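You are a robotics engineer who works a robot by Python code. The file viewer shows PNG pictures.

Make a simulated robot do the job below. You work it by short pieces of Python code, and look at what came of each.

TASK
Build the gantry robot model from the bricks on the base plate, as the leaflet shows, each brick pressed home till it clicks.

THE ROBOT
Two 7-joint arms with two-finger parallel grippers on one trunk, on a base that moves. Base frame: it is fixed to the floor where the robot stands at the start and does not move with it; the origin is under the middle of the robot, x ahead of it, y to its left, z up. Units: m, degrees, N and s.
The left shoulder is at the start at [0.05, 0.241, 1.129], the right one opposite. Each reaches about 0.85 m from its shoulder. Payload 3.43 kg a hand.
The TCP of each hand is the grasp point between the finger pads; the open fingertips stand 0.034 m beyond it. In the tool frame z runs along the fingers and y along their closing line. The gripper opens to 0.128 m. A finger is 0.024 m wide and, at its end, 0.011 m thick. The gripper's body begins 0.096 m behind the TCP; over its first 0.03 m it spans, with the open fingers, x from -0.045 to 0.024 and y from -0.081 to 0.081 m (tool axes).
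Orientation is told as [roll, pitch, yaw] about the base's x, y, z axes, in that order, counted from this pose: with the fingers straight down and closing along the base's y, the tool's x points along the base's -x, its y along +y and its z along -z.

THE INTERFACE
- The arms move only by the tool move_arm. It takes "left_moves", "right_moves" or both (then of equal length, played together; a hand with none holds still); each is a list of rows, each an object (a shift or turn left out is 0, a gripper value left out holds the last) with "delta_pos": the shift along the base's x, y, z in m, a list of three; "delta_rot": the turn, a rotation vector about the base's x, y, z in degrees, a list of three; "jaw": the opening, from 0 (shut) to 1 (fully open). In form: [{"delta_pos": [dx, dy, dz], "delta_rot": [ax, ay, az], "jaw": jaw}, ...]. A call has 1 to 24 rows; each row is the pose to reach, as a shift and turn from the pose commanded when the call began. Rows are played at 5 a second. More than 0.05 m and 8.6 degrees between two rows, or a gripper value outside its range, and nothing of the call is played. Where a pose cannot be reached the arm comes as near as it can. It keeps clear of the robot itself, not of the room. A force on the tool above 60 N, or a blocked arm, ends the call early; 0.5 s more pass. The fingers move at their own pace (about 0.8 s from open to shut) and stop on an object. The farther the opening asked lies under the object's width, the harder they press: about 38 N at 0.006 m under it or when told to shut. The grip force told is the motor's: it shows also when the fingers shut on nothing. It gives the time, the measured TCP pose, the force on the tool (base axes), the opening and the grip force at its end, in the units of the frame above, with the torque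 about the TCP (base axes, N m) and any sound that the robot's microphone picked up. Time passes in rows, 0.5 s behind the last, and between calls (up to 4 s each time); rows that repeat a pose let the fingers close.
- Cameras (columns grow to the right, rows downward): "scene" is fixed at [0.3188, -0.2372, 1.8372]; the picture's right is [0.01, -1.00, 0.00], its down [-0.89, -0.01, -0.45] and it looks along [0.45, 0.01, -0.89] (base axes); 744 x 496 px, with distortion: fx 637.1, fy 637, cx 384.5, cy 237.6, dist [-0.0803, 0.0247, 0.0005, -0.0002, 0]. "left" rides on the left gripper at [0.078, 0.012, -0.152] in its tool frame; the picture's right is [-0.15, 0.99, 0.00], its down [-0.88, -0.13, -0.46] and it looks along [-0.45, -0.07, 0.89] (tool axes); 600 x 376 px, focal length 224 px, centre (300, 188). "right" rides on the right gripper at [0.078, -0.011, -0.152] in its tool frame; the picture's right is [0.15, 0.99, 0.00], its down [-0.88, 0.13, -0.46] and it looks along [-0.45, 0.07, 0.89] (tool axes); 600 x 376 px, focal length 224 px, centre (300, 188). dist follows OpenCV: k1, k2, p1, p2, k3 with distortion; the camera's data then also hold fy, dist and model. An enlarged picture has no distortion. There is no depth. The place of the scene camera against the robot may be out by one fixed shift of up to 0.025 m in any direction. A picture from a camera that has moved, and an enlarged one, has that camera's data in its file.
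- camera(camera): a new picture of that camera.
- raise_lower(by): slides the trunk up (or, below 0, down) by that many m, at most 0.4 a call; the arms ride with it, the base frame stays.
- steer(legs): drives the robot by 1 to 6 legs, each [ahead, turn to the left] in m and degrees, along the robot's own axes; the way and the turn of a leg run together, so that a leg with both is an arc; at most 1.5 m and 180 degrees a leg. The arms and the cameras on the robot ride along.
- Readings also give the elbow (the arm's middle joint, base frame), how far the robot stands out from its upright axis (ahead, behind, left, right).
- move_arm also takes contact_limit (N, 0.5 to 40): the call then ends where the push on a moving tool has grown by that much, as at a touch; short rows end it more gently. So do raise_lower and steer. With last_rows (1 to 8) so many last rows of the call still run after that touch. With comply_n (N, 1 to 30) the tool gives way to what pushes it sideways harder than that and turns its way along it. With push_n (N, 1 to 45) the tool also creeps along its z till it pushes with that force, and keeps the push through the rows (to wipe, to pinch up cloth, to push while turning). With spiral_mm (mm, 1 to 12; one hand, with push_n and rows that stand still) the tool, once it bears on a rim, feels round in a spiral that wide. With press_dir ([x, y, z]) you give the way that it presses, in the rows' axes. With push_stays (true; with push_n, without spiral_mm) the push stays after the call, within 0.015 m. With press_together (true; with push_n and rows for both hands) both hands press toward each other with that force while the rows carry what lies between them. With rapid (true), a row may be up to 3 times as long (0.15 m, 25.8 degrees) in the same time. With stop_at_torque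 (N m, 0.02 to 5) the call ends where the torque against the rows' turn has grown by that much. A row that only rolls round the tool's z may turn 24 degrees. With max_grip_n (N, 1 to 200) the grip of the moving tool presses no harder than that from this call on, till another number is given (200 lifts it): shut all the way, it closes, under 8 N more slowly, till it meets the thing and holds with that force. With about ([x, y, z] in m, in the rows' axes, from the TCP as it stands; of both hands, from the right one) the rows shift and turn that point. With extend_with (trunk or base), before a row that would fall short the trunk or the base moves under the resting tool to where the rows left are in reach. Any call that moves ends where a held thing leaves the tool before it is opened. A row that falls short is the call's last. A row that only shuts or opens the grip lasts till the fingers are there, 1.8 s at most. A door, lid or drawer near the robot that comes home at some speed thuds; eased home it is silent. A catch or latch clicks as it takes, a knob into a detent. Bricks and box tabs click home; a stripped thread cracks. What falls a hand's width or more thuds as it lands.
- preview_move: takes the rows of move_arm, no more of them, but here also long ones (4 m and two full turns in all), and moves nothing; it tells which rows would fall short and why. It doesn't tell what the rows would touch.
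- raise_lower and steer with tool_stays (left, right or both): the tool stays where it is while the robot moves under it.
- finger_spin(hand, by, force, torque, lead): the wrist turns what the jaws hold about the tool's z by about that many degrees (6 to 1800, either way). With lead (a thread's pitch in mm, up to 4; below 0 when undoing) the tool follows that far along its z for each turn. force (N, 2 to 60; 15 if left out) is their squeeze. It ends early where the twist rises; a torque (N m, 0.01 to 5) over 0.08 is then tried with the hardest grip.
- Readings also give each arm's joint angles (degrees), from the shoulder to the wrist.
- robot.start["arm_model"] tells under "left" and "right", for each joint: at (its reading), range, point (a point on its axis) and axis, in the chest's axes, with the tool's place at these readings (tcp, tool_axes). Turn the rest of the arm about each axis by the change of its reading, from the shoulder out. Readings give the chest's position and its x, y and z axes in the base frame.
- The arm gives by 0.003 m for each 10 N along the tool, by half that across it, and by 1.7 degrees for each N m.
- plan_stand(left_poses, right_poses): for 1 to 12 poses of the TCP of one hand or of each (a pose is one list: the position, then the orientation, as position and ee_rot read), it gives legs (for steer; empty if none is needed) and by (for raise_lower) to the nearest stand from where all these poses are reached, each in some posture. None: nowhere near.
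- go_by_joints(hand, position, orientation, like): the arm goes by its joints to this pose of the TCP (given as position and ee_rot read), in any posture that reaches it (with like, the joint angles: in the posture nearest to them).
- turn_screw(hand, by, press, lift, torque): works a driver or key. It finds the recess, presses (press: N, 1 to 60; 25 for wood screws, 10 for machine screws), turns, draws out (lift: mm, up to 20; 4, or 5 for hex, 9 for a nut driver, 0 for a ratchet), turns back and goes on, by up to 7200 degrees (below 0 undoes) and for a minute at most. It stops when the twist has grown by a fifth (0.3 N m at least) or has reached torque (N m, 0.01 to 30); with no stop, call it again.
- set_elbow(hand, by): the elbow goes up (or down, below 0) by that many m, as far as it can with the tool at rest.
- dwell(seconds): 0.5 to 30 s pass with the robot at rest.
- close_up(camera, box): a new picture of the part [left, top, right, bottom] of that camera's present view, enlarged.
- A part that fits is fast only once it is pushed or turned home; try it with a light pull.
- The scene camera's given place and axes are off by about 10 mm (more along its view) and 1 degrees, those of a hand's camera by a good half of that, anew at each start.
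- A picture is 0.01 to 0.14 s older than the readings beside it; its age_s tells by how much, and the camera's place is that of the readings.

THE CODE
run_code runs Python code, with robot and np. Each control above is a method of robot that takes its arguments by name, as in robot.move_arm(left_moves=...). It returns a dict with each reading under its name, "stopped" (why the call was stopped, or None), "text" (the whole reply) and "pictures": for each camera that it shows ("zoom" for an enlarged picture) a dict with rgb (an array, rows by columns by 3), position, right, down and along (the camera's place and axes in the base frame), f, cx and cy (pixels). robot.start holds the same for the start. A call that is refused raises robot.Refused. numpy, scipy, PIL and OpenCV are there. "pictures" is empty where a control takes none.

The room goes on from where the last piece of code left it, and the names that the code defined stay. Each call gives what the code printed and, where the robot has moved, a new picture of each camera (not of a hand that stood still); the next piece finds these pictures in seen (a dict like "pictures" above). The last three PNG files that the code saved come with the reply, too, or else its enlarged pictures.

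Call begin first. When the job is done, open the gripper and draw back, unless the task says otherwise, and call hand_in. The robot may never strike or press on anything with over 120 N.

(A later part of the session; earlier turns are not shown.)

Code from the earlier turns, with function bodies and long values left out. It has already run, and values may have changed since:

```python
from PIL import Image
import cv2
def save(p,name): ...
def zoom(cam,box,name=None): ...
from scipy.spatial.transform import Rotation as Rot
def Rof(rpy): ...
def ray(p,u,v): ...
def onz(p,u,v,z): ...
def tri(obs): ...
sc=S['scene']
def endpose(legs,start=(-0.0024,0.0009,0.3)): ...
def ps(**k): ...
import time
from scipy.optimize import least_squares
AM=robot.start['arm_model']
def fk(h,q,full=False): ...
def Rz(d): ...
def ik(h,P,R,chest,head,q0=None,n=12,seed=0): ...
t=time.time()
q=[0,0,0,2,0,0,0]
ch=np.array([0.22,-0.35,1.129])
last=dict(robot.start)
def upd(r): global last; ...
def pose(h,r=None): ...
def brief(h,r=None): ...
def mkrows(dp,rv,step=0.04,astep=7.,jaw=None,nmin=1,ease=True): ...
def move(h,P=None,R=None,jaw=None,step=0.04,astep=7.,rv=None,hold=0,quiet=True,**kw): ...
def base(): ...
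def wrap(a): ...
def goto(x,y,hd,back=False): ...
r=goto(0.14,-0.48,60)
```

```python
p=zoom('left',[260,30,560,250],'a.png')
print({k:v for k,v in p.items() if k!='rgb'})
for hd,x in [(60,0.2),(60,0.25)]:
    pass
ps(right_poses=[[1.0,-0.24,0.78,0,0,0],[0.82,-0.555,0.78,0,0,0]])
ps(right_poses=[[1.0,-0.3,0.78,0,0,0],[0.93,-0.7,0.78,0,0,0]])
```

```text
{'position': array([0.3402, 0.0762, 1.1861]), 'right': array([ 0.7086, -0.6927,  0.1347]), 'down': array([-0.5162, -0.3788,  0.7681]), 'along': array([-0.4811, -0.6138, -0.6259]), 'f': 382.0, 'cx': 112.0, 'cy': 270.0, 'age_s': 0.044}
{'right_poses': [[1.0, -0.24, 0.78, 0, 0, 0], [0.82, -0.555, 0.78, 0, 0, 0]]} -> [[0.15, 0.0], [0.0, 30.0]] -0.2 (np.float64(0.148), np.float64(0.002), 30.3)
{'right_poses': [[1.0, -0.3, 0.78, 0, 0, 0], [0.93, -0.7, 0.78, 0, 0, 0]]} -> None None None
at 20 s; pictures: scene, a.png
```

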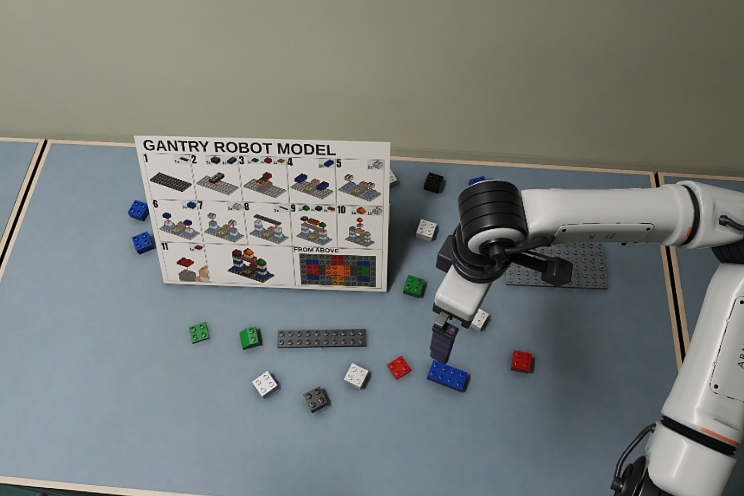

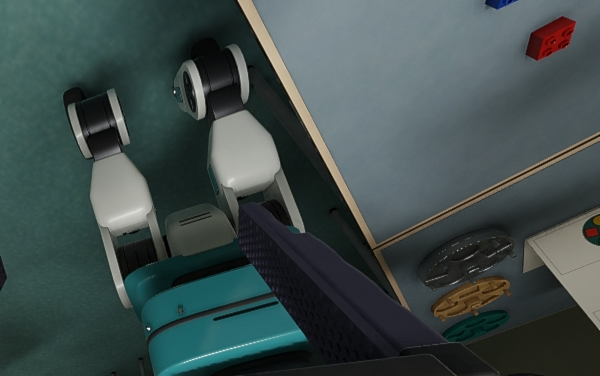

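```python
pa=p
for z in [0.4,0.5,0.6,0.7]: print(z,onz(pa,305,232,z))
print('edge',onz(pa,375,248,0.735),onz(pa,240,2,0.735))
r=move('left',P=[0.33,-0.08,1.0],R=[0,-35,-100],quiet=False)
pb=zoom('left',[150,30,450,250],'a.png')
```

```text
0.4 [ 0.2513 -1.0716  0.4   ]
0.5 [ 0.2626 -0.9256  0.5   ]
0.6 [ 0.2739 -0.7796  0.6   ]
0.7 [ 0.2852 -0.6336  0.7   ]
edge [ 0.3687 -0.7589  0.735 ] [ 0.3879 -0.1575  0.735 ]
left P [ 0.3312 -0.08    0.9994] rot [   0.1  -34.9 -100. ] F [ 0.7 -0.2 -0.3] T [-0.01 -0.02  0.  ] op 0.128 g 0.0 q [ 106.    6. -109.   57.  -36.  100.   66.] stop None ["left joints allow a turn about the tool's z of: [250.0, -120.0]"]
at 22 s; pictures: scene, left, a.png
```

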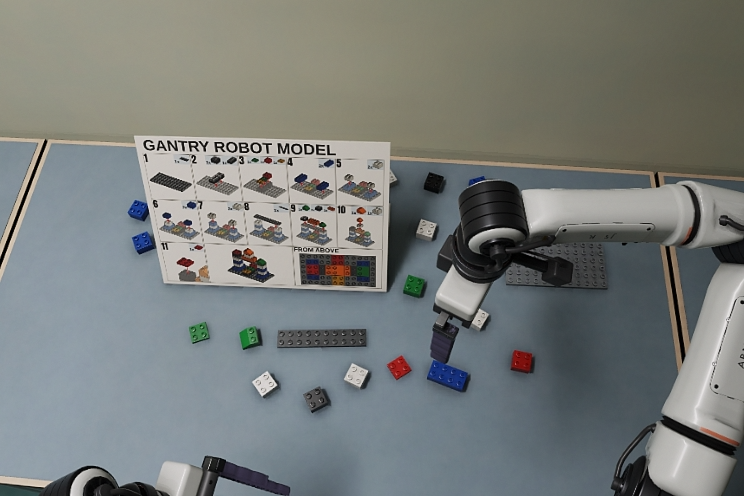

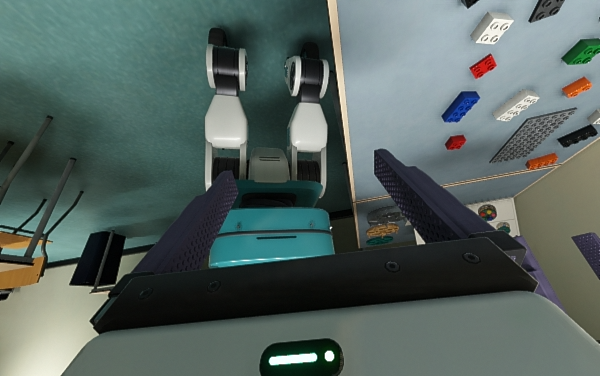

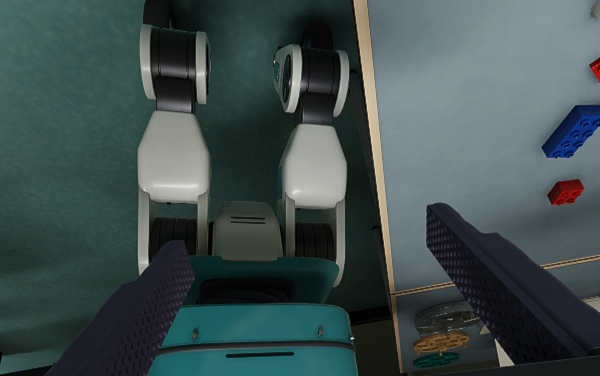

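```python
def rb(X): b=base();return Rz(-b[2])@(np.array(X)-[b[0],b[1],0])
for n,a,b in [('thigh front corner',(280,168),(346,192)),('knee',(246,65),(348,62)),('L thigh corner',(93,222),(139,187)),('hip box',(218,205),(275,205)),('torso latch',(180,308),(195,333)),('hip',(303,228),(344,262))]:
    X,e=tri([(pa,*a),(pb,*b)]);print(n,X,rb(X),np.round(e,4))
print('edge',onz(pb,388,280,0.735),onz(pb,354,3,0.735))
for z in [0.6,0.7,0.8,0.9,1.0]: print(z,onz(pb,345,255,z),onz(pb,352,325,z),onz(pb,338,262,z))
```

```text
thigh front corner [ 0.3155 -0.6232  0.5269] [-0.0481 -0.2275  0.5269] [0.0025 0.0025]
knee [ 0.3976 -0.8375 -0.2072] [-0.2003 -0.3992 -0.2072] [0.0067 0.0067]
L thigh corner [ 0.0104 -0.3229  0.6468] [0.0774 0.1819 0.6468] [0.007 0.007]
hip box [ 0.1659 -0.5744  0.5536] [-0.0739 -0.0722  0.5536] [0.0019 0.0019]
torso latch [ 0.1352 -0.317   0.9201] [0.1402 0.0739 0.9201] [0.0011 0.0011]
hip [ 0.2907 -0.5912  0.7195] [-0.0312 -0.1906  0.7195] [0.0014 0.0014]
edge [ 0.3666 -0.6823  0.735 ] [ 0.3903 -0.1245  0.735 ]
0.6 [ 0.2756 -0.7756  0.6   ] [ 0.1996 -1.3052  0.6   ] [ 0.2516 -0.8035  0.6   ]
0.7 [ 0.2952 -0.6003  0.7   ] [ 0.235  -1.0195  0.7   ] [ 0.2762 -0.6223  0.7   ]
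0.8 [ 0.3148 -0.4249  0.8   ] [ 0.2705 -0.7338  0.8   ] [ 0.3008 -0.4411  0.8   ]
0.9 [ 0.3344 -0.2495  0.9   ] [ 0.3059 -0.4481  0.9   ] [ 0.3254 -0.2599  0.9   ]
1.0 [ 0.354  -0.0741  1.    ] [ 0.3413 -0.1624  1.    ] [ 0.35   -0.0788  1.    ]
at 22 s; pictures: none, as the robot has not moved
```

```python
r=move('left',P=[0.18,-0.03,1.08],R=[0,-20,-120],quiet=False)
r=move('right',P=[0.88,-0.42,1.0],R=[0,-30,75],quiet=False)
pc=zoom('right',[150,100,450,290],'a.png')
```

```text
left P [ 0.1806 -0.0294  1.079 ] rot [   0.   -20.2 -120.2] F [-0.3  0.7  0. ] T [ 0.   -0.01  0.01] op 0.128 g 0.0 q [ 122.   30. -107.   83.  -47.  107.   50.] stop None ["left joints allow a turn about the tool's z of: [220.0, -140.0]"]
right P [ 0.7497 -0.3794  1.028 ] rot [  0.7 -14.8  68.2] F [ 0.   0.1 -0.3] T [ 0.01 -0.01 -0.03] op 0.1281 g 0.1 q [ -10.   82.   42.  108.  -90.  108. -172.] stop None ['right hand out of reach, approached as far as the arm can: row 5 (row 5: joint 7 at its end (1 is at the shoulder); short by 0.023 m and 3.0 degrees)', "right joints allow a turn about the tool's z of: [340.0, 0.0]"]
at 25 s; pictures: scene, right, left, a.png
```

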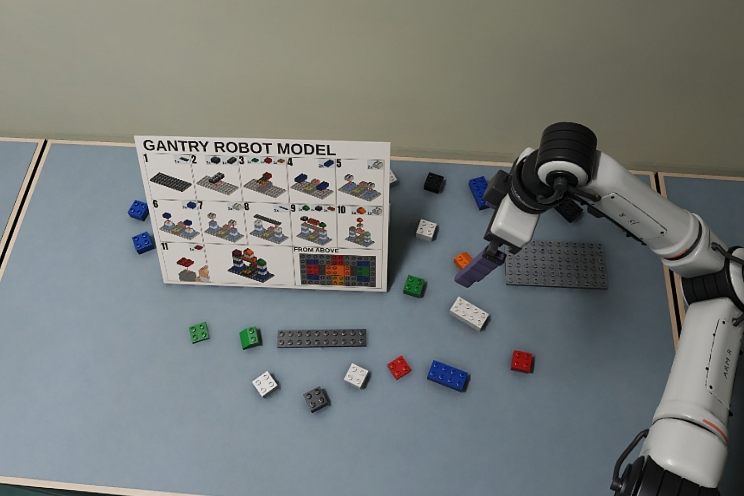

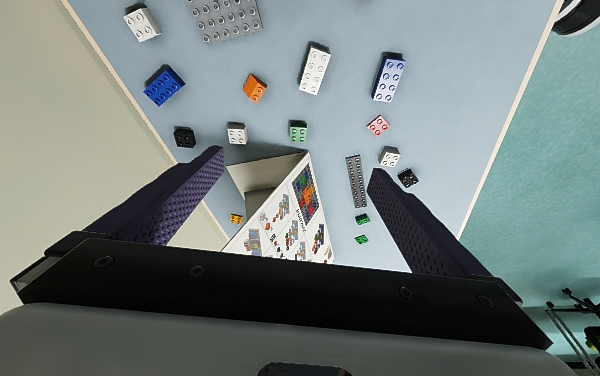

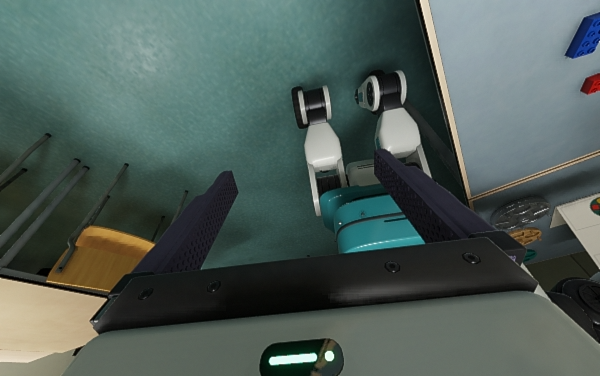

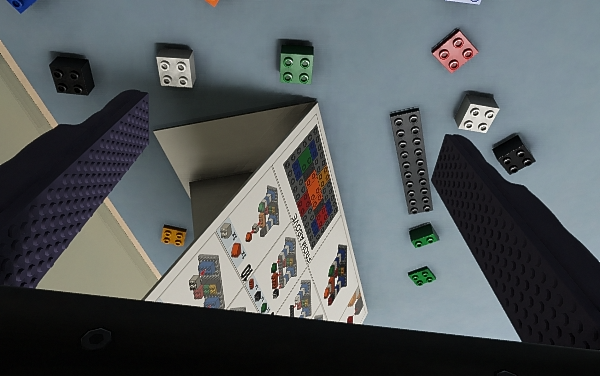

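```python
print(onz(pc,173,235,0.745),onz(pc,155,130,0.735),onz(pc,317,102,0.735),onz(pc,50,112,0.735),onz(pc,160,272,0.735))
for z in [0.8,0.85,0.9]: print(onz(pc,155,130,z))
Rv=Rot.from_rotvec([25,0,0],degrees=True).as_matrix()@Rof([0,0,25])
r=move('right',P=[0.90,-0.40,0.98],R=Rv,quiet=False)
```

```text
[ 1.022  -0.0595  0.745 ] [ 0.9696 -0.2308  0.735 ] [ 0.7745 -0.2267  0.735 ] [ 1.0777 -0.2809  0.735 ] [1.089  0.0318 0.735 ]
[ 0.9308 -0.2707  0.8   ]
[ 0.901  -0.3015  0.85  ]
[ 0.8712 -0.3322  0.9   ]
right P [ 0.9002 -0.4009  0.9811] rot [ 22.6 -10.2  23.1] F [-1.2 -0.8  0.2] T [-0.02  0.02 -0.04] op 0.1281 g 0.0 q [ -14.   92.   25.   66.  -74.   85. -166.] stop None ["right joints allow a turn about the tool's z of: [340.0, 0.0]"]
at 27 s; pictures: scene, right
```

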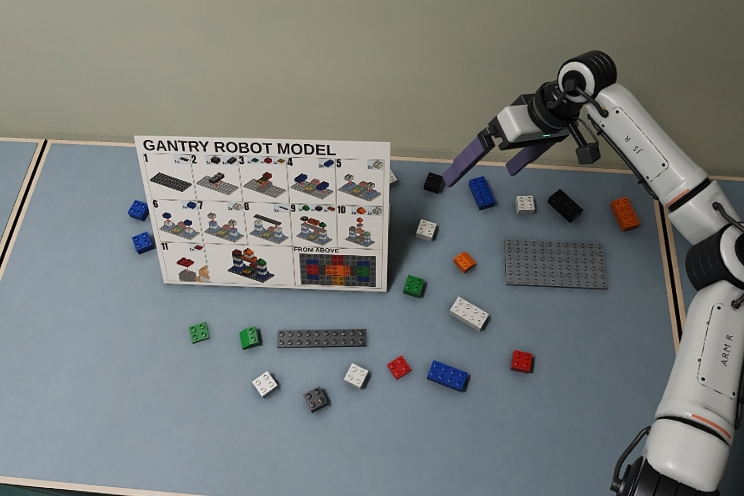

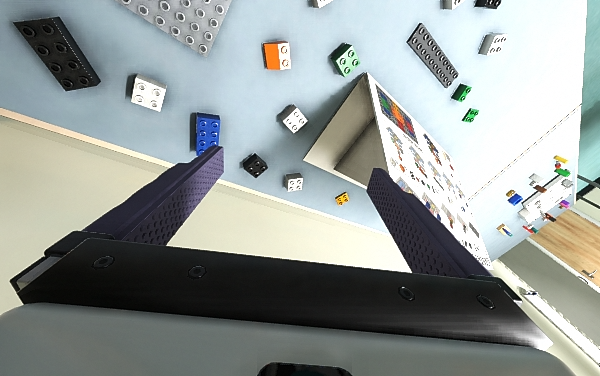

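```python
pd=zoom('right',[240,110,400,230],'a.png')
pe=zoom('right',[315,180,370,215],'b.png')
pf=zoom('right',[280,50,520,280],'c.png')
w=seen['right']
print('rear corner',tri([(pc,155,130),(w,303,160)]))
print('front corner',tri([(pc,317,102),(w,366,72),(sc,387,292)]))
print('yellow',tri([(pc,173,235),(w,342,198)]))
print('white',onz(w,294,183,0.752))
```

```text
rear corner (array([ 0.9644, -0.2361,  0.7437]), [np.float64(5.335207270962344e-06), np.float64(5.33520727091172e-06)])
front corner (array([ 0.7671, -0.2313,  0.7357]), [np.float64(0.007805652436271792), np.float64(0.0029024906152114527), np.float64(0.010553683432246629)])
yellow (array([ 1.0118, -0.0738,  0.7565]), [np.float64(0.0017359714501128168), np.float64(0.0017359714501128454)])
white [ 1.0174 -0.2264  0.752 ]
at 27 s; pictures: a.png, b.png, c.png
```

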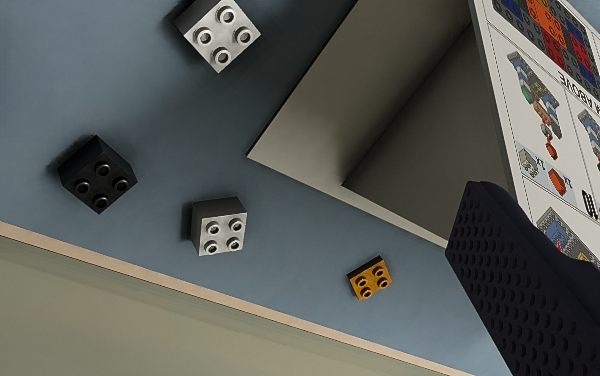

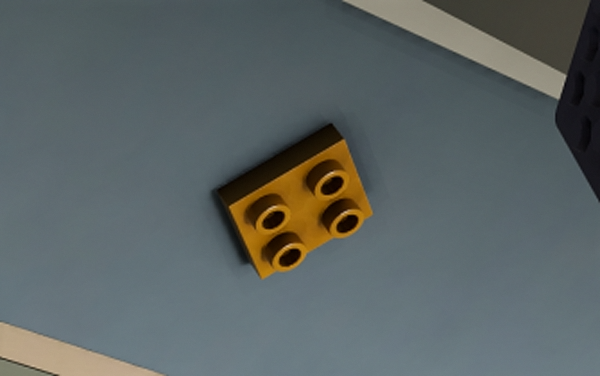

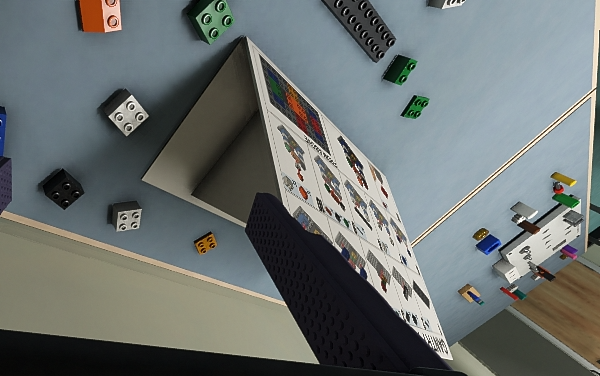

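```python
for uv in [(228,208),(340,137),(373,213),(262,278)]: print(onz(pe,*uv,0.745))
print('prop corner',onz(pd,343,186,0.739))
r=move('right',P=[0.83,-0.555,0.95],R=[0,0,0],quiet=False)
r=move('right',P=[0.85,-0.555,0.84],R=[0,0,0],quiet=False)
def proj(p,X):
    d=np.array(X,float)-p['position'];z=d@p['along']
    return np.stack([p['cx']+p['f']*(d@p['right'])/z,p['cy']+p['f']*(d@p['down'])/z],-1)
```

```text
[ 1.026  -0.0776  0.745 ]
[ 0.9979 -0.063   0.745 ]
[ 1.0141 -0.0338  0.745 ]
[ 1.0417 -0.0501  0.745 ]
prop corner [ 0.9567 -0.1449  0.739 ]
right P [ 0.8277 -0.5556  0.9501] rot [ 0.3 -0.1  0. ] F [ 0.3 -0.2 -0.7] T [ 0.01  0.   -0.01] op 0.1281 g 0.1 q [ -43.   71.   71.   90. -105.  115. -137.] stop None ["right joints allow a turn about the tool's z of: [310.0, -30.0]"]
right P [ 0.8522 -0.5539  0.8391] rot [ 0.   0.2 -0.4] F [-0.2  0.2 -0.3] T [-0.01  0.    0.01] op 0.1281 g 0.0 q [ -44.   70.   53.   83. -105.   95. -140.] stop None ["right joints allow a turn about the tool's z of: [320.0, -30.0]"]
at 32 s; pictures: scene, right
```

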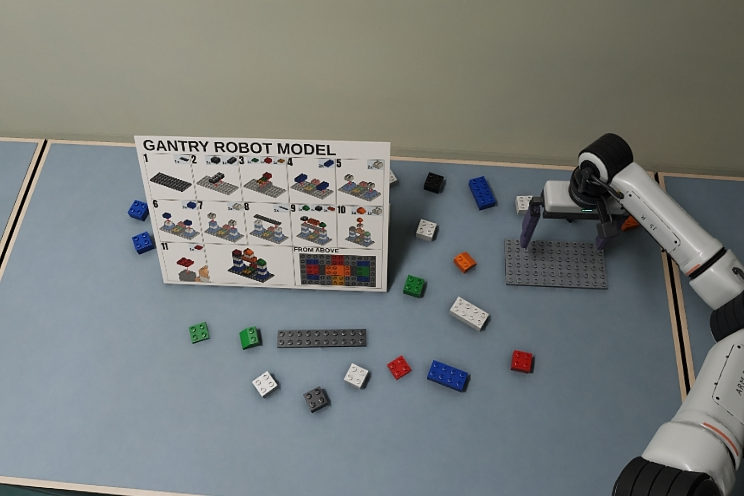

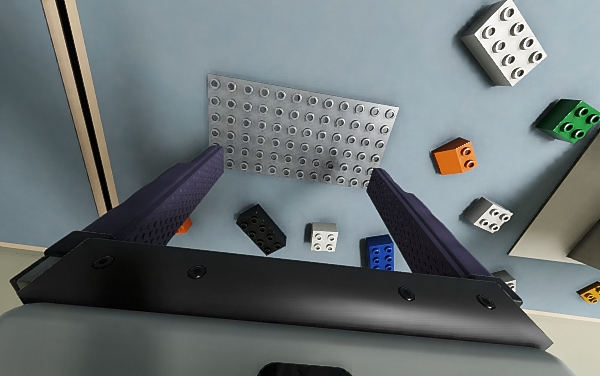

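```python
print(last['right_elbow'],last['chest position'])
r=upd(robot.set_elbow(hand='right',by=0.12));brief('right');print(last['right_elbow'])
p=zoom('right',[195,60,411,196],'a.png')
print({k:v for k,v in p.items() if k!='rgb'})
P,R=pose('right')
print(R.T@(p['position']-P),R.T@p['right'],R.T@p['down'],R.T@p['along'])
p2=zoom('right',[250,90,350,153],'b.png')
print({k:v for k,v in p2.items() if k!='rgb'})
```

```text
[0.6095, -0.7291, 1.0531] [0.1364, -0.4732, 1.1283]
right P [ 0.8522 -0.5535  0.8395] rot [ 0.   0.2 -0.4] F [ 0.3 -0.1  0. ] T [-0.01 -0.01  0.01] op 0.1281 g 0.1 q [ -65.   74.   64.   83.  -96.   88. -139.] stop None ['right hand out of reach, approached as far as the arm can: row 1']
[0.6119, -0.7339, 1.0912]
{'position': array([ 0.7748, -0.5644,  0.9917]), 'right': array([-0.1412,  0.9899,  0.0009]), 'down': array([0.8829, 0.1255, 0.4525]), 'along': array([ 0.4478,  0.0647, -0.8918]), 'f': 617.9, 'cx': 291.7, 'cy': 353.9, 'age_s': 0.038}
[ 0.0779 -0.0114 -0.1519] [ 0.1481  0.9889 -0.0004] [-0.8804  0.1317 -0.4556] [-0.4504  0.0678  0.8902]
{'position': array([ 0.7748, -0.5644,  0.9917]), 'right': array([-0.1412,  0.9899,  0.0009]), 'down': array([0.8829, 0.1255, 0.4525]), 'along': array([ 0.4478,  0.0647, -0.8918]), 'f': 1333.8, 'cx': 300.0, 'cy': 584.9, 'age_s': 0.038}
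at 33 s; pictures: scene, a.png, b.png
```

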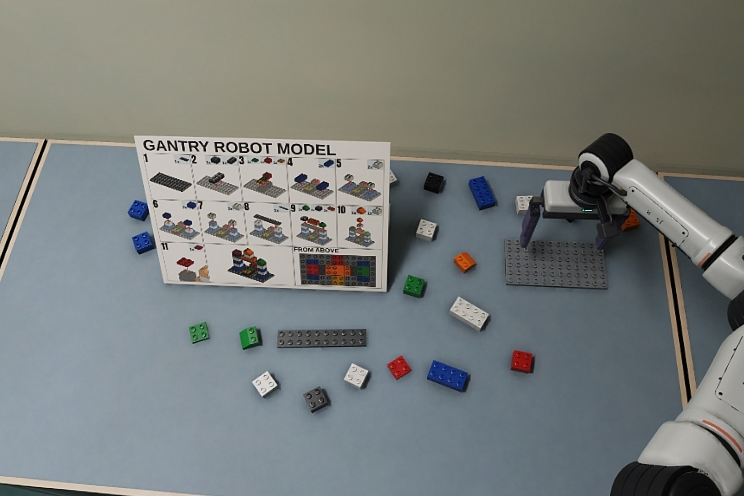

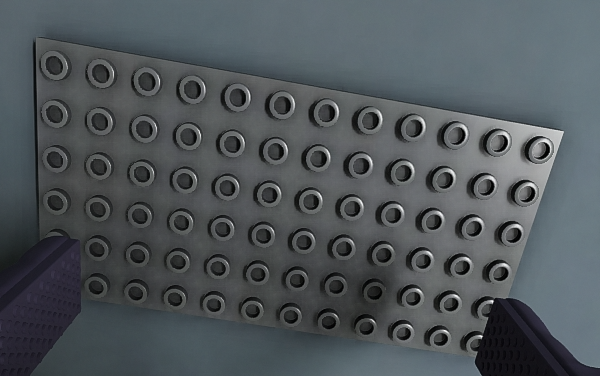

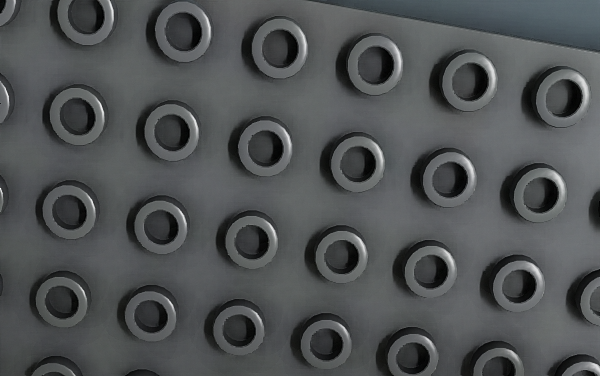

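```python
from scipy import ndimage as ndi
def rectify(p,C,ex=np.array([1.,0,0]),ey=np.array([0,1.,0]),hx=0.01,hy=0.01,res=1e-4,cval=0):
    # picture rows run along -ex, columns along -ey (as seen from the robot)
    nx=int(round(hx/res));ny=int(round(hy/res))
    a=-np.arange(-nx,nx+1)*res;b=-np.arange(-ny,ny+1)*res
    X=np.array(C)[None,None]+a[:,None,None]*ex+b[None,:,None]*ey
    uv=proj(p,X)-0.5
    return cv2.remap(p['rgb'],uv[...,0].astype(np.float32),uv[...,1].astype(np.float32),cv2.INTER_CUBIC,borderMode=cv2.BORDER_CONSTANT,borderValue=cval)
c=onz(p2,357,163,0.746);print(c,np.linalg.norm(onz(p2,265,147,0.746)-c),np.linalg.norm(onz(p2,341,255,0.746)-c))
im=rectify(p2,c,hx=0.024,hy=0.03,res=0.8e-4)
Image.fromarray(im).save('a.png')
print(onz(p,54,66,0.746),onz(p,538,150,0.746),onz(p,96,287,0.746),np.linalg.norm(onz(p,54,66,0.746)-onz(p,538,150,0.746)))
```

```text
[ 0.8134 -0.5484  0.746 ] 0.016569813793731063 0.016524217236355852
[ 0.795  -0.6478  0.746 ] [ 0.7984 -0.4658  0.746 ] [ 0.8784 -0.6329  0.746 ] 0.18212291428407087
at 33 s; pictures: a.png
```

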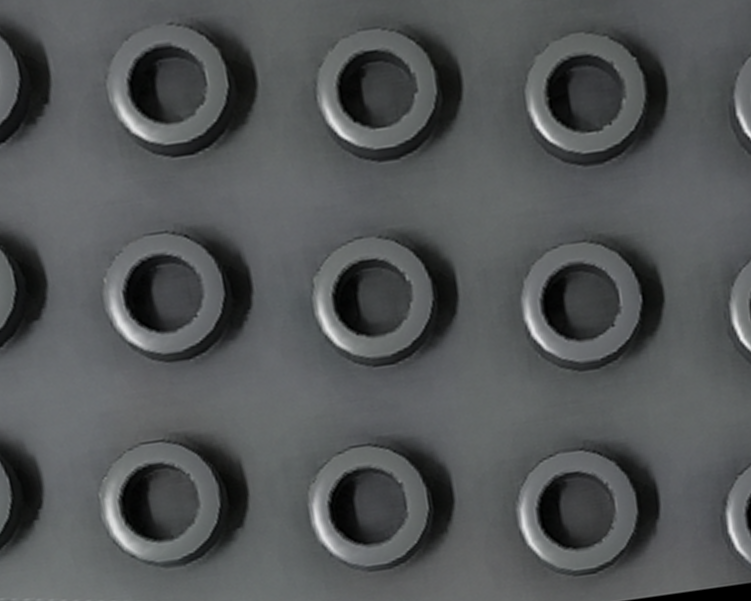

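```python
RI,RO=3.05e-3,4.65e-3
def ringmap(p,C,search=0.002,res=1e-4,ex=np.array([1.,0,0]),ey=np.array([0,1.,0])):
    h=search+RO+0.0008
    im=rectify(p,C,ex,ey,h,h,res).astype(np.float32)
    g=np.sqrt(im+4)
    sg=max(1.2,0.6*np.linalg.norm(np.array(C)-p['position'])/p['f']/res)
    gx=ndi.gaussian_filter(g,(sg,sg,0),order=(1,0,0));gy=ndi.gaussian_filter(g,(sg,sg,0),order=(0,1,0))
    n=im.shape[0]//2;s=int(round(search/res));acc=np.zeros((2*s+1,2*s+1),np.float32)
    for th in np.arange(48)*2*np.pi/48:
        c,sn=np.cos(th),np.sin(th)
        rad=np.sqrt(((gx*c+gy*sn)**2).sum(-1));tan=np.sqrt(((-gx*sn+gy*c)**2).sum(-1))
        e=np.sqrt(np.maximum(rad-0.7*tan,0)).astype(np.float32)
        for rr in (RI,RO):
            acc+=cv2.getRectSubPix(e,(2*s+1,2*s+1),(float(n+sn*rr/res),float(n+c*rr/res)))
    return acc/96,s
def findstud(p,C,search=0.002,res=1e-4,ex=np.array([1.,0,0]),ey=np.array([0,1.,0])):
    acc,s=ringmap(p,C,search,res,ex,ey)
    i,j=np.unravel_index(acc.argmax(),acc.shape)
    edge=i in(0,2*s) or j in (0,2*s)
    di=dj=0
    if not edge:
        di=0.5*(acc[i-1,j]-acc[i+1,j])/(acc[i-1,j]-2*acc[i,j]+acc[i+1,j]-1e-9);dj=0.5*(acc[i,j-1]-acc[i,j+1])/(acc[i,j-1]-2*acc[i,j]+acc[i,j+1]-1e-9)
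    X=np.array(C)-(i+di-s)*res*ex-(j+dj-s)*res*ey
    return X,(0 if edge else float(acc.max()/(np.median(acc)+1e-6)))
def grid(c,yaw,nx,ny,pitch=0.016):
    return np.array([np.array(c)+Rz(yaw)@np.array([(i-(nx-1)/2)*pitch,(j-(ny-1)/2)*pitch,0]) for i in range(nx) for j in range(ny)])
def inpic(p,X,m=0.006):
    uv=proj(p,X);r=p['f']*m/np.linalg.norm(np.array(X)-p['position'],axis=-1);H,W=p['rgb'].shape[:2]
    return (uv[...,0]>r)&(uv[...,0]<W-r)&(uv[...,1]>r)&(uv[...,1]<H-r)
def boxfor(cam,pts,pad=6,minw=100):
    p=robot.camera(camera=cam)['pictures'][cam];H,W=p['rgb'].shape[:2]
    uv=proj(p,pts);lo=uv.min(0)-pad;hi=uv.max(0)+pad;c=(lo+hi)/2
    w=max(hi[0]-lo[0],(hi[1]-lo[1])*W/H,minw);w=min(w,W);hh=w*H/W
    l=np.clip(c[0]-w/2,0,W-w);t=np.clip(c[1]-hh/2,0,H-hh)
    return [int(round(l)),int(round(t)),int(round(l+w)),int(round(t+hh))]
a,b,c=onz(p,54,66,0.754),onz(p,538,150,0.754),onz(p,96,287,0.754)
yaw0=np.degrees(np.arctan2(-(b-a)[0],(b-a)[1]));c0=(b+c)/2;c0=a+Rz(yaw0)@np.array([0.04,0.088,0]);print(c0,yaw0)
G=grid(c0,yaw0,6,12)
views=[]
def grab(h='right',pts=None):
    box=boxfor(h,pts,pad=8);r=robot.close_up(camera=h,box=box);p=r['pictures']['zoom'];P,R=pose(h)
    return dict(p=p,P=P,R=R,q=np.array(last[h+'_joint angles']))
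views.append(grab('right',G))
for P,Rr in [([0.85,-0.555,0.81],[0,0,-30]),([0.83,-0.58,0.82],[0,0,-60]),([0.83,-0.59,0.83],[0,0,-90]),([0.83,-0.58,0.90],[0,0,-90]),([0.80,-0.58,0.83],[0,0,-135]),([0.80,-0.555,0.83],[0,0,-180])]:
    move('right',P=P,R=Rr,hold=2,quiet=False);views.append(grab('right',G))
```

```text
[ 0.836  -0.5579  0.754 ] -1.0801370163564143
right P [ 0.8498 -0.5553  0.8107] rot [ -0.1  -0.3 -30.1] F [0.4 0.5 0.1] T [-0.01  0.01  0.01] op 0.1281 g 0.0 q [ -46.   69.   50.   83. -104.   90. -110.] stop None ["right joints allow a turn about the tool's z of: [300.0, -60.0]"]
right P [ 0.8294 -0.5803  0.8195] rot [  0.    0.  -59.7] F [-0.3  0.2  0.3] T [-0.01  0.02  0.03] op 0.1281 g 0.1 q [ -47.   62.   57.   89. -109.   96.  -82.] stop None ["right joints allow a turn about the tool's z of: [260.0, -90.0]"]
right P [ 0.83   -0.5887  0.8297] rot [ -0.1   0.2 -90. ] F [ 0.8 -0.9 -0.5] T [ 0.   -0.03  0.03] op 0.1281 g 0.0 q [ -44.   61.   59.   88. -111.   99.  -54.] stop None ["right joints allow a turn about the tool's z of: [230.0, -120.0]"]
right P [ 0.8314 -0.5825  0.8992] rot [  0.    0.2 -89.9] F [ 0.1 -0.1 -0.6] T [-0.06  0.01  0.  ] op 0.1281 g 0.0 q [ -44.   65.   68.   90. -109.  110.  -53.] stop None ["right joints allow a turn about the tool's z of: [220.0, -120.0]"]
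right P [ 0.7989 -0.5781  0.8316] rot [   0.2   -0.4 -135.1] F [ 0.  -0.2  0.6] T [0.03 0.   0.01] op 0.1281 g 0.0 q [ -44.   57.   60.   98. -112.  103.   -4.] stop None ["right joints allow a turn about the tool's z of: [180.0, -170.0]"]
right P [ 0.8006 -0.5559  0.8295] rot [   0.1    0.3 -180.1] F [-0.6  0.5 -0.1] T [-0.03  0.    0.02] op 0.1281 g 0.0 q [ -41.   59.   55.   98. -112.  102.   44.] stop None ["right joints allow a turn about the tool's z of: [130.0, -220.0]"]
at 44 s; pictures: scene, right, 078_zoom.png, 081_zoom.png, 084_zoom.png
```

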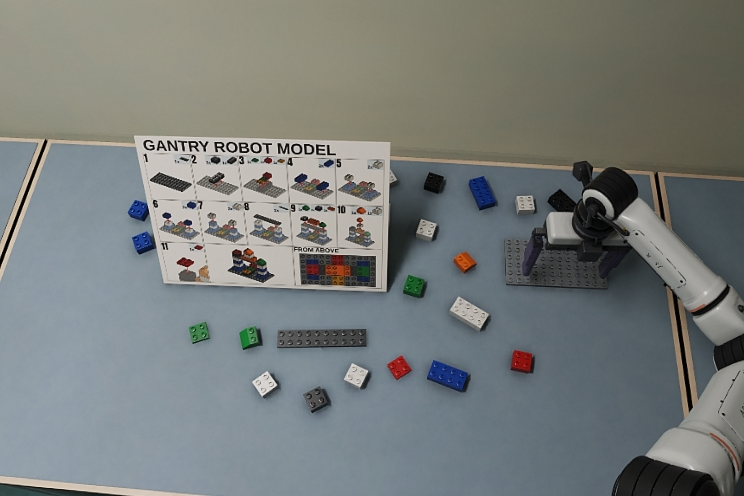

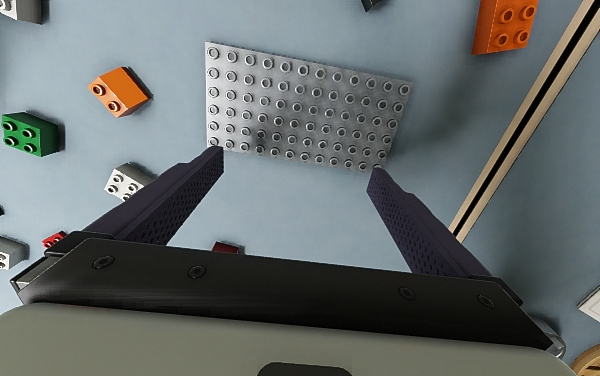

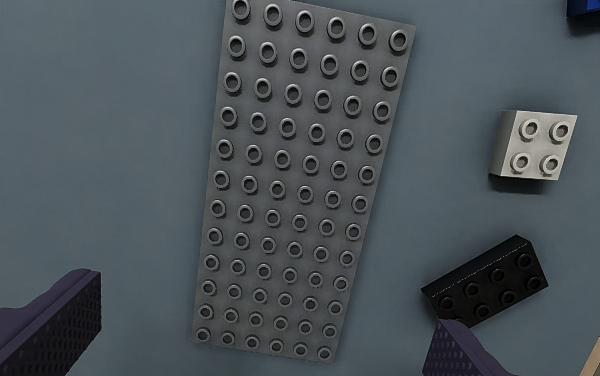

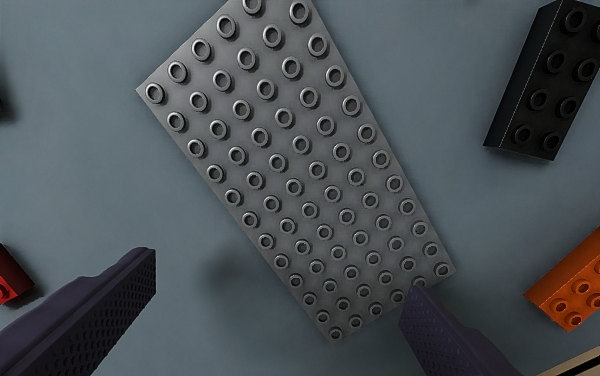

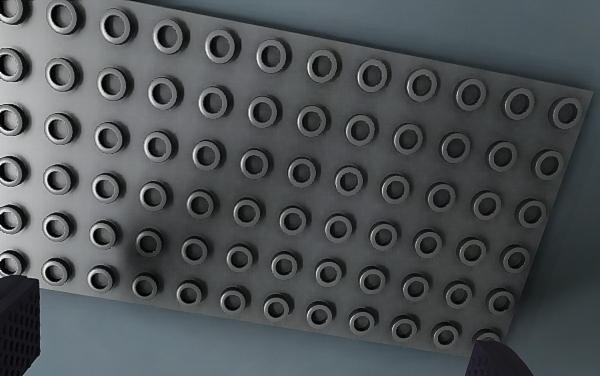

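```python
CAL={'right':np.zeros(7),'left':np.zeros(7)}
def corr(p,h,cal=None):
    c=CAL[h] if cal is None else cal
    A=np.stack([p['right'],p['down'],p['along']],1)
    u,_,vt=np.linalg.svd(A);A=u@vt
    B=A@Rot.from_rotvec(c[3:6]).as_matrix()
    q=dict(p);q['position']=np.array(p['position'])+A@c[:3];q['right'],q['down'],q['along']=B.T;q['f']=p['f']*(1+c[6])
    return q
def gi(i,j): return i*12+j
obs=[(dict(p=p),gi(0,0),(54,66)),(dict(p=p),gi(0,11),(538,150)),(dict(p=p),gi(5,1),(96,287)),
 (views[4],gi(0,11),(241,8)),(views[4],gi(5,11),(399,41)),(views[4],gi(0,0),(203,335)),(views[4],gi(5,0),(325,353)),
 (views[6],gi(5,0),(566,113)),(views[6],gi(5,11),(8,8)),(views[6],gi(0,1),(447,335)),(views[6],gi(0,10),(56,273))]
def fitcal(obs,x0,h='right',usef=False,pitchfree=False):
    vs={}
    for v,k,uv in obs: vs.setdefault(id(v['p']),(v,[],[]));vs[id(v['p'])][1].append(k);vs[id(v['p'])][2].append(uv)
    def f(x,det=False):
        Gx=grid(x[7:10],x[10],6,12,0.016+x[11]);out=[]
        for v,ks,uvs in vs.values():
            q=corr(v['p'],h,x[:7]);d=np.linalg.norm(Gx[ks]-q['position'],axis=1)
            out.append(((proj(q,Gx[ks])-np.array(uvs))*d[:,None]/q['f']*1000))
        if det: return out
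        return np.r_[np.concatenate(out).ravel(),x[:3]/0.01*0.1,x[3:6]/0.02*0.1,x[6]*(10 if usef else 1e5),x[11]*(100 if pitchfree else 1e7)]
    r=least_squares(f,x0,loss='soft_l1',f_scale=0.2,x_scale=[1e-3]*3+[3e-3]*4+[1e-3]*3+[0.3,1e-4])
    return r.x,f(r.x,True)
x0=np.r_[np.zeros(7),c0,yaw0,0]
x1,res=fitcal(obs,x0);print(x1);print([np.round(a,2) for a in res])
```

```text
[-0.0008  0.0015  0.0059  0.0067  0.0306 -0.068   0.      0.8381 -0.5546  0.7499  3.1843  0.    ]
[array([[ 0.04,  0.09],
       [ 0.23,  0.23],
       [-0.09, -0.05]]), array([[-0.32,  0.26],
       [-0.32, -0.55],
       [ 0.25, -0.26],
       [-0.07,  0.11]]), array([[ 0.13, -0.13],
       [ 0.48, -0.38],
       [-0.42,  0.31],
       [ 0.03,  0.06]])]
at 44 s; pictures: none, as the robot has not moved
```

```python
Gb=grid([0.838,-0.555,0.75],0,8,14)
for P,Rr in [([0.83,-0.58,0.85],[0,0,-90]),([0.76,-0.60,0.86],[0,0,-90]),([0.90,-0.60,0.86],[0,0,-90]),([0.84,-0.63,0.84],[0,-20,-90]),([0.84,-0.60,0.84],[0,0,-45]),([0.87,-0.49,0.86],[0,0,0]),([0.87,-0.63,0.86],[0,0,0]),([0.80,-0.555,0.88],[0,0,0]),([0.80,-0.555,0.83],[0,-20,0]),([0.85,-0.52,0.84],[15,0,0]),([0.84,-0.555,0.81],[0,0,0])]:
    move('right',P=P,R=Rr,hold=2,quiet=False);views.append(grab('right',Gb))
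def montage(ims,name,cols=3,w=400):
    ims=[cv2.resize(i,(w,int(i.shape[0]*w/i.shape[1])),interpolation=cv2.INTER_AREA) for i in ims];h=max(i.shape[0] for i in ims)
    rows=(len(ims)+cols-1)//cols;M=np.zeros((rows*h,cols*w,3),np.uint8)
    for k,i in enumerate(ims): M[k//cols*h:k//cols*h+i.shape[0],k%cols*w:k%cols*w+w]=i
    Image.fromarray(M).save(name)
def overlay(q,pts,col=(255,0,0),im=None,r=2):
    im=q['rgb'].copy() if im is None else im
    for u,v in proj(q,pts).reshape(-1,2): cv2.circle(im,(int(round((u-.5)*16)),int(round((v-.5)*16))),r*16,col,-1,cv2.LINE_AA,4)
    return im
montage([overlay(corr(v['p'],'right',x1[:7]),grid(x1[7:10],x1[10],6,12)) for v in views],'a.png',cols=4,w=400)
```

```text
right P [ 0.829  -0.5787  0.8509] rot [ -0.1  -0.1 -90. ] F [ 0.   0.4 -0.3] T [-0.03 -0.01 -0.01] op 0.1281 g 0.0 q [ -50.   64.   62.   90. -107.   99.  -51.] stop None ["right joints allow a turn about the tool's z of: [230.0, -120.0]"]
right P [ 0.7602 -0.6005  0.8591] rot [  0.   -0.1 -90.1] F [ 0.1 -0.2 -0.1] T [-0.02  0.    0.  ] op 0.1281 g 0.1 q [ -53.   52.   71.  108. -108.  106.  -47.] stop None ["right joints allow a turn about the tool's z of: [220.0, -120.0]"]
right P [ 0.9008 -0.5989  0.8597] rot [ -0.1  -0.1 -90. ] F [-0.1 -0.1 -0.5] T [-0.03  0.01  0.  ] op 0.1281 g 0.1 q [ -47.   75.   57.   67. -103.   94.  -63.] stop None ["right joints allow a turn about the tool's z of: [250.0, -110.0]"]
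right P [ 0.8379 -0.6302  0.8401] rot [ -0.1 -19.8 -89.9] F [-0.3  0.5  0.8] T [ 0.01 -0.01  0.  ] op 0.1281 g 0.0 q [ -53.   70.   56.   87. -117.  104.  -50.] stop None ["right joints allow a turn about the tool's z of: [230.0, -120.0]"]
right P [ 0.8415 -0.6006  0.8387] rot [  0.1  -0.1 -44.6] F [ 0.  -0.3  0.3] T [-0.02  0.04 -0.01] op 0.1281 g 0.1 q [ -52.   64.   64.   86. -107.   97. -101.] stop None ["right joints allow a turn about the tool's z of: [280.0, -70.0]"]
right P [ 0.8705 -0.4911  0.8613] rot [ 0.   0.3 -0.4] F [-0.7  0.1 -0.3] T [ 0.03 -0.01  0.  ] op 0.1281 g 0.1 q [ -46.   84.   46.   77.  -94.   89. -135.] stop None ["right joints allow a turn about the tool's z of: [300.0, -30.0]"]
right P [ 0.8699 -0.6297  0.8602] rot [-0.1  0.1  0.1] F [ 0.  -0.9  0. ] T [-0.02  0.01  0.  ] op 0.1281 g 0.0 q [ -47.   66.   65.   76. -110.  101. -154.] stop None ["right joints allow a turn about the tool's z of: [330.0, -20.0]"]
right P [ 0.8009 -0.5538  0.8802] rot [ 0.1 -0.2  0.2] F [ 0.3 -0.1 -0.5] T [0.   0.01 0.02] op 0.1281 g 0.0 q [ -46.   63.   64.   99. -107.  107. -134.] stop None ["right joints allow a turn about the tool's z of: [310.0, -40.0]"]
right P [ 0.7994 -0.5563  0.8293] rot [ -0.2 -20.1  -0.5] F [ 0.4 -0.5 -0.3] T [-0.02  0.02  0.  ] op 0.1281 g 0.0 q [ -47.   48.   58.  117. -130.   91. -130.] stop None ["right joints allow a turn about the tool's z of: [330.0, -50.0]"]
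right P [ 0.851  -0.5192  0.8405] rot [15.2  0.1  0.3] F [ 0.  -0.6  0. ] T [-0.02  0.05  0.02] op 0.1281 g 0.1 q [ -34.   62.   54.   83. -102.   93. -145.] stop None ["right joints allow a turn about the tool's z of: [320.0, -20.0]"]
right P [ 0.8392 -0.5551  0.8093] rot [ 0.3  0.  -0.1] F [0.8 0.3 0.4] T [ 0.   -0.01  0.01] op 0.1281 g 0.0 q [ -40.   65.   49.   86. -110.   94. -140.] stop None ["right joints allow a turn about the tool's z of: [320.0, -30.0]"]
at 65 s; pictures: scene, right, a.png
```

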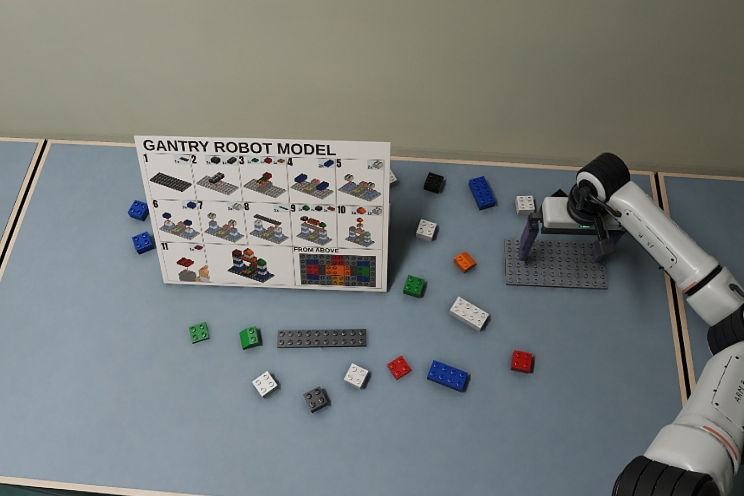

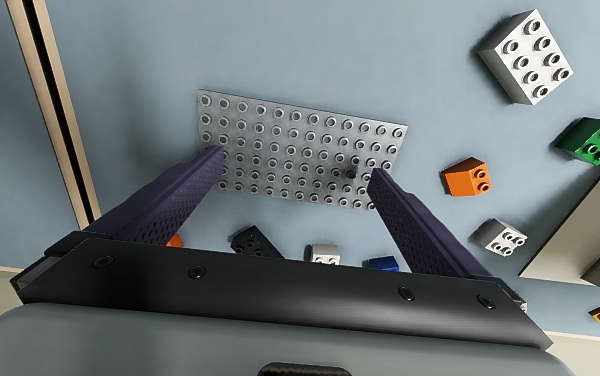

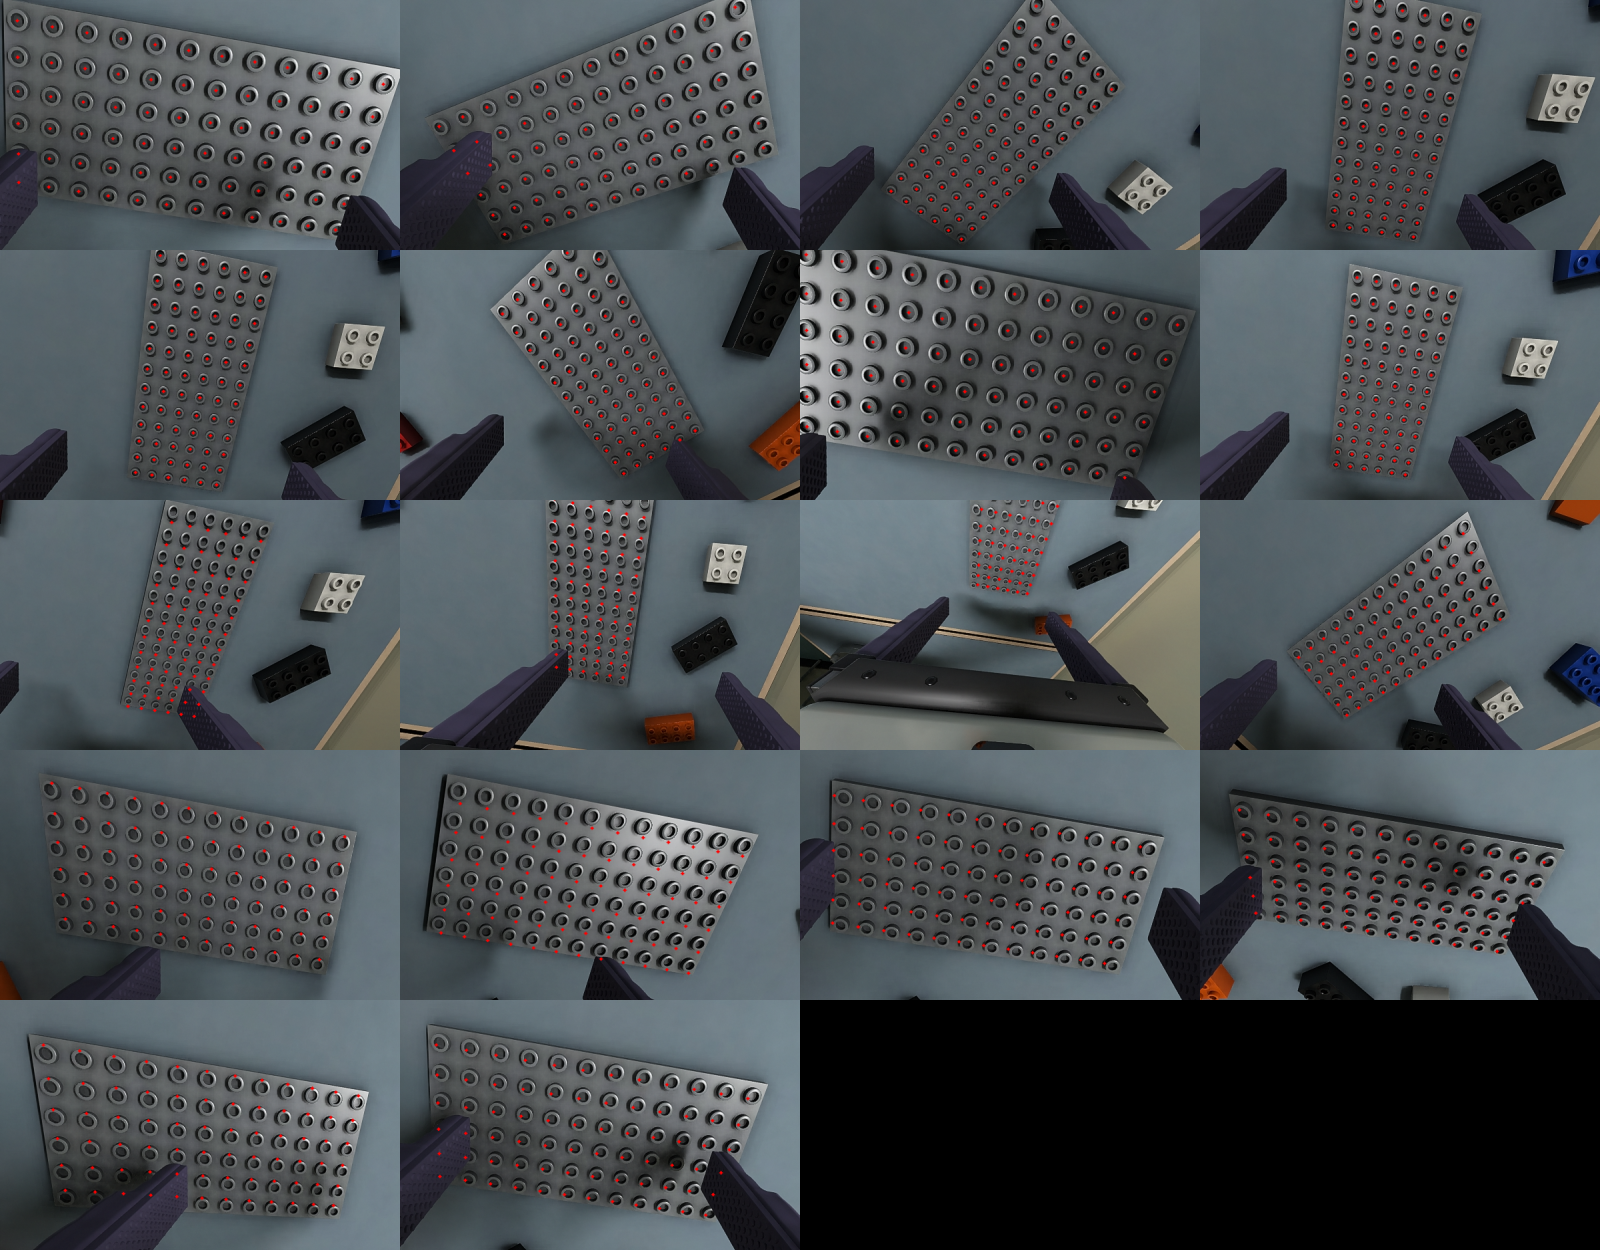

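```python
def detect_all(views,x,search,h='right',res=1.5e-4):
    Gx=grid(x[7:10],x[10],6,12);obs=[]
    for v in views:
        q=corr(v['p'],h,x[:7]);ok=inpic(q,Gx,0.008);D=[]
        for k in np.where(ok)[0]:
            X,s=findstud(q,Gx[k],search,res)
            if s>1.5: D.append((k,X-Gx[k],proj(q,X),s))
        if not D: continue
        E=np.array([d[1] for d in D]);m=np.median(E,0)
        good=[d for d in D if np.linalg.norm(d[1]-m)<max(0.0006,search*0.35)]
        obs+=[(v,d[0],d[2]) for d in good]
        print(len(good),'/',ok.sum(),np.round(m[:2]*1000,2),round(np.median([d[3] for d in D]),2),end=' | ')
    print();return obs
t=time.time()
obs=detect_all(views,x1,0.0075,res=2e-4)
x2,res=fitcal(obs,x1);print(x2,time.time()-t)
for a in res: print(np.round(np.median(a,0),2),np.round(a.std(0),2),end=' | ')
```

```text
71 / 72 [0.05 0.52] 6.85 | 68 / 71 [1.26 0.76] 6.63 | 71 / 71 [0.13 0.9 ] 6.06 | 70 / 70 [-0.26  0.02] 6.09 | 71 / 71 [ 0.09 -0.37] 6.02 | 70 / 70 [0.72 0.8 ] 5.87 | 65 / 65 [-0.27  0.08] 6.72 | 72 / 72 [0.22 0.32] 5.77 | 68 / 72 [-0.83  6.87] 5.64 | 61 / 63 [-1.35 -5.58] 5.44 | 43 / 43 [-5.82 -2.07] 5.14 | 72 / 72 [-3.16  1.57] 5.78 | 72 / 72 [ 4.05 -0.74] 6.54 | 72 / 72 [-5.72 -2.1 ] 6.22 | 72 / 72 [0.6  5.57] 6.36 | 69 / 72 [0.65 2.53] 5.47 | 69 / 72 [4.48 1.01] 6.29 | 67 / 72 [-1.23  2.36] 6.34 | 
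[ 0.0023  0.0026  0.0056  0.0099 -0.0041  0.0039 -0.      0.838  -0.5552  0.7521 -1.496   0.    ] 83.72866821289062
[ 0.33 -0.02] [0.24 0.26] | [-0.08 -0.12] [0.08 0.05] | [ 0.38 -0.41] [0.09 0.21] | [ 0.01 -0.1 ] [0.04 0.09] | [ 0.09 -0.21] [0.05 0.07] | [-0.75  0.5 ] [0.34 0.31] | [ 0.3  -0.28] [0.07 0.07] | [0.27 0.17] [0.09 0.08] | [-0.68  1.17] [0.22 0.28] | [-0.11 -0.14] [0.21 0.16] | [-0.12 -0.97] [0.07 0.17] | [0.15 1.37] [0.41 0.36] | [-0.21  1.  ] [0.21 0.13] | [ 1.76 -0.28] [0.55 0.18] | [-0.73 -0.49] [0.15 0.11] | [-0.1   0.01] [0.15 0.13] | [0.38 0.16] [0.43 0.31] | [-0.66  1.02] [0.08 0.13] |
at 65 s; pictures: none, as the robot has not moved
```

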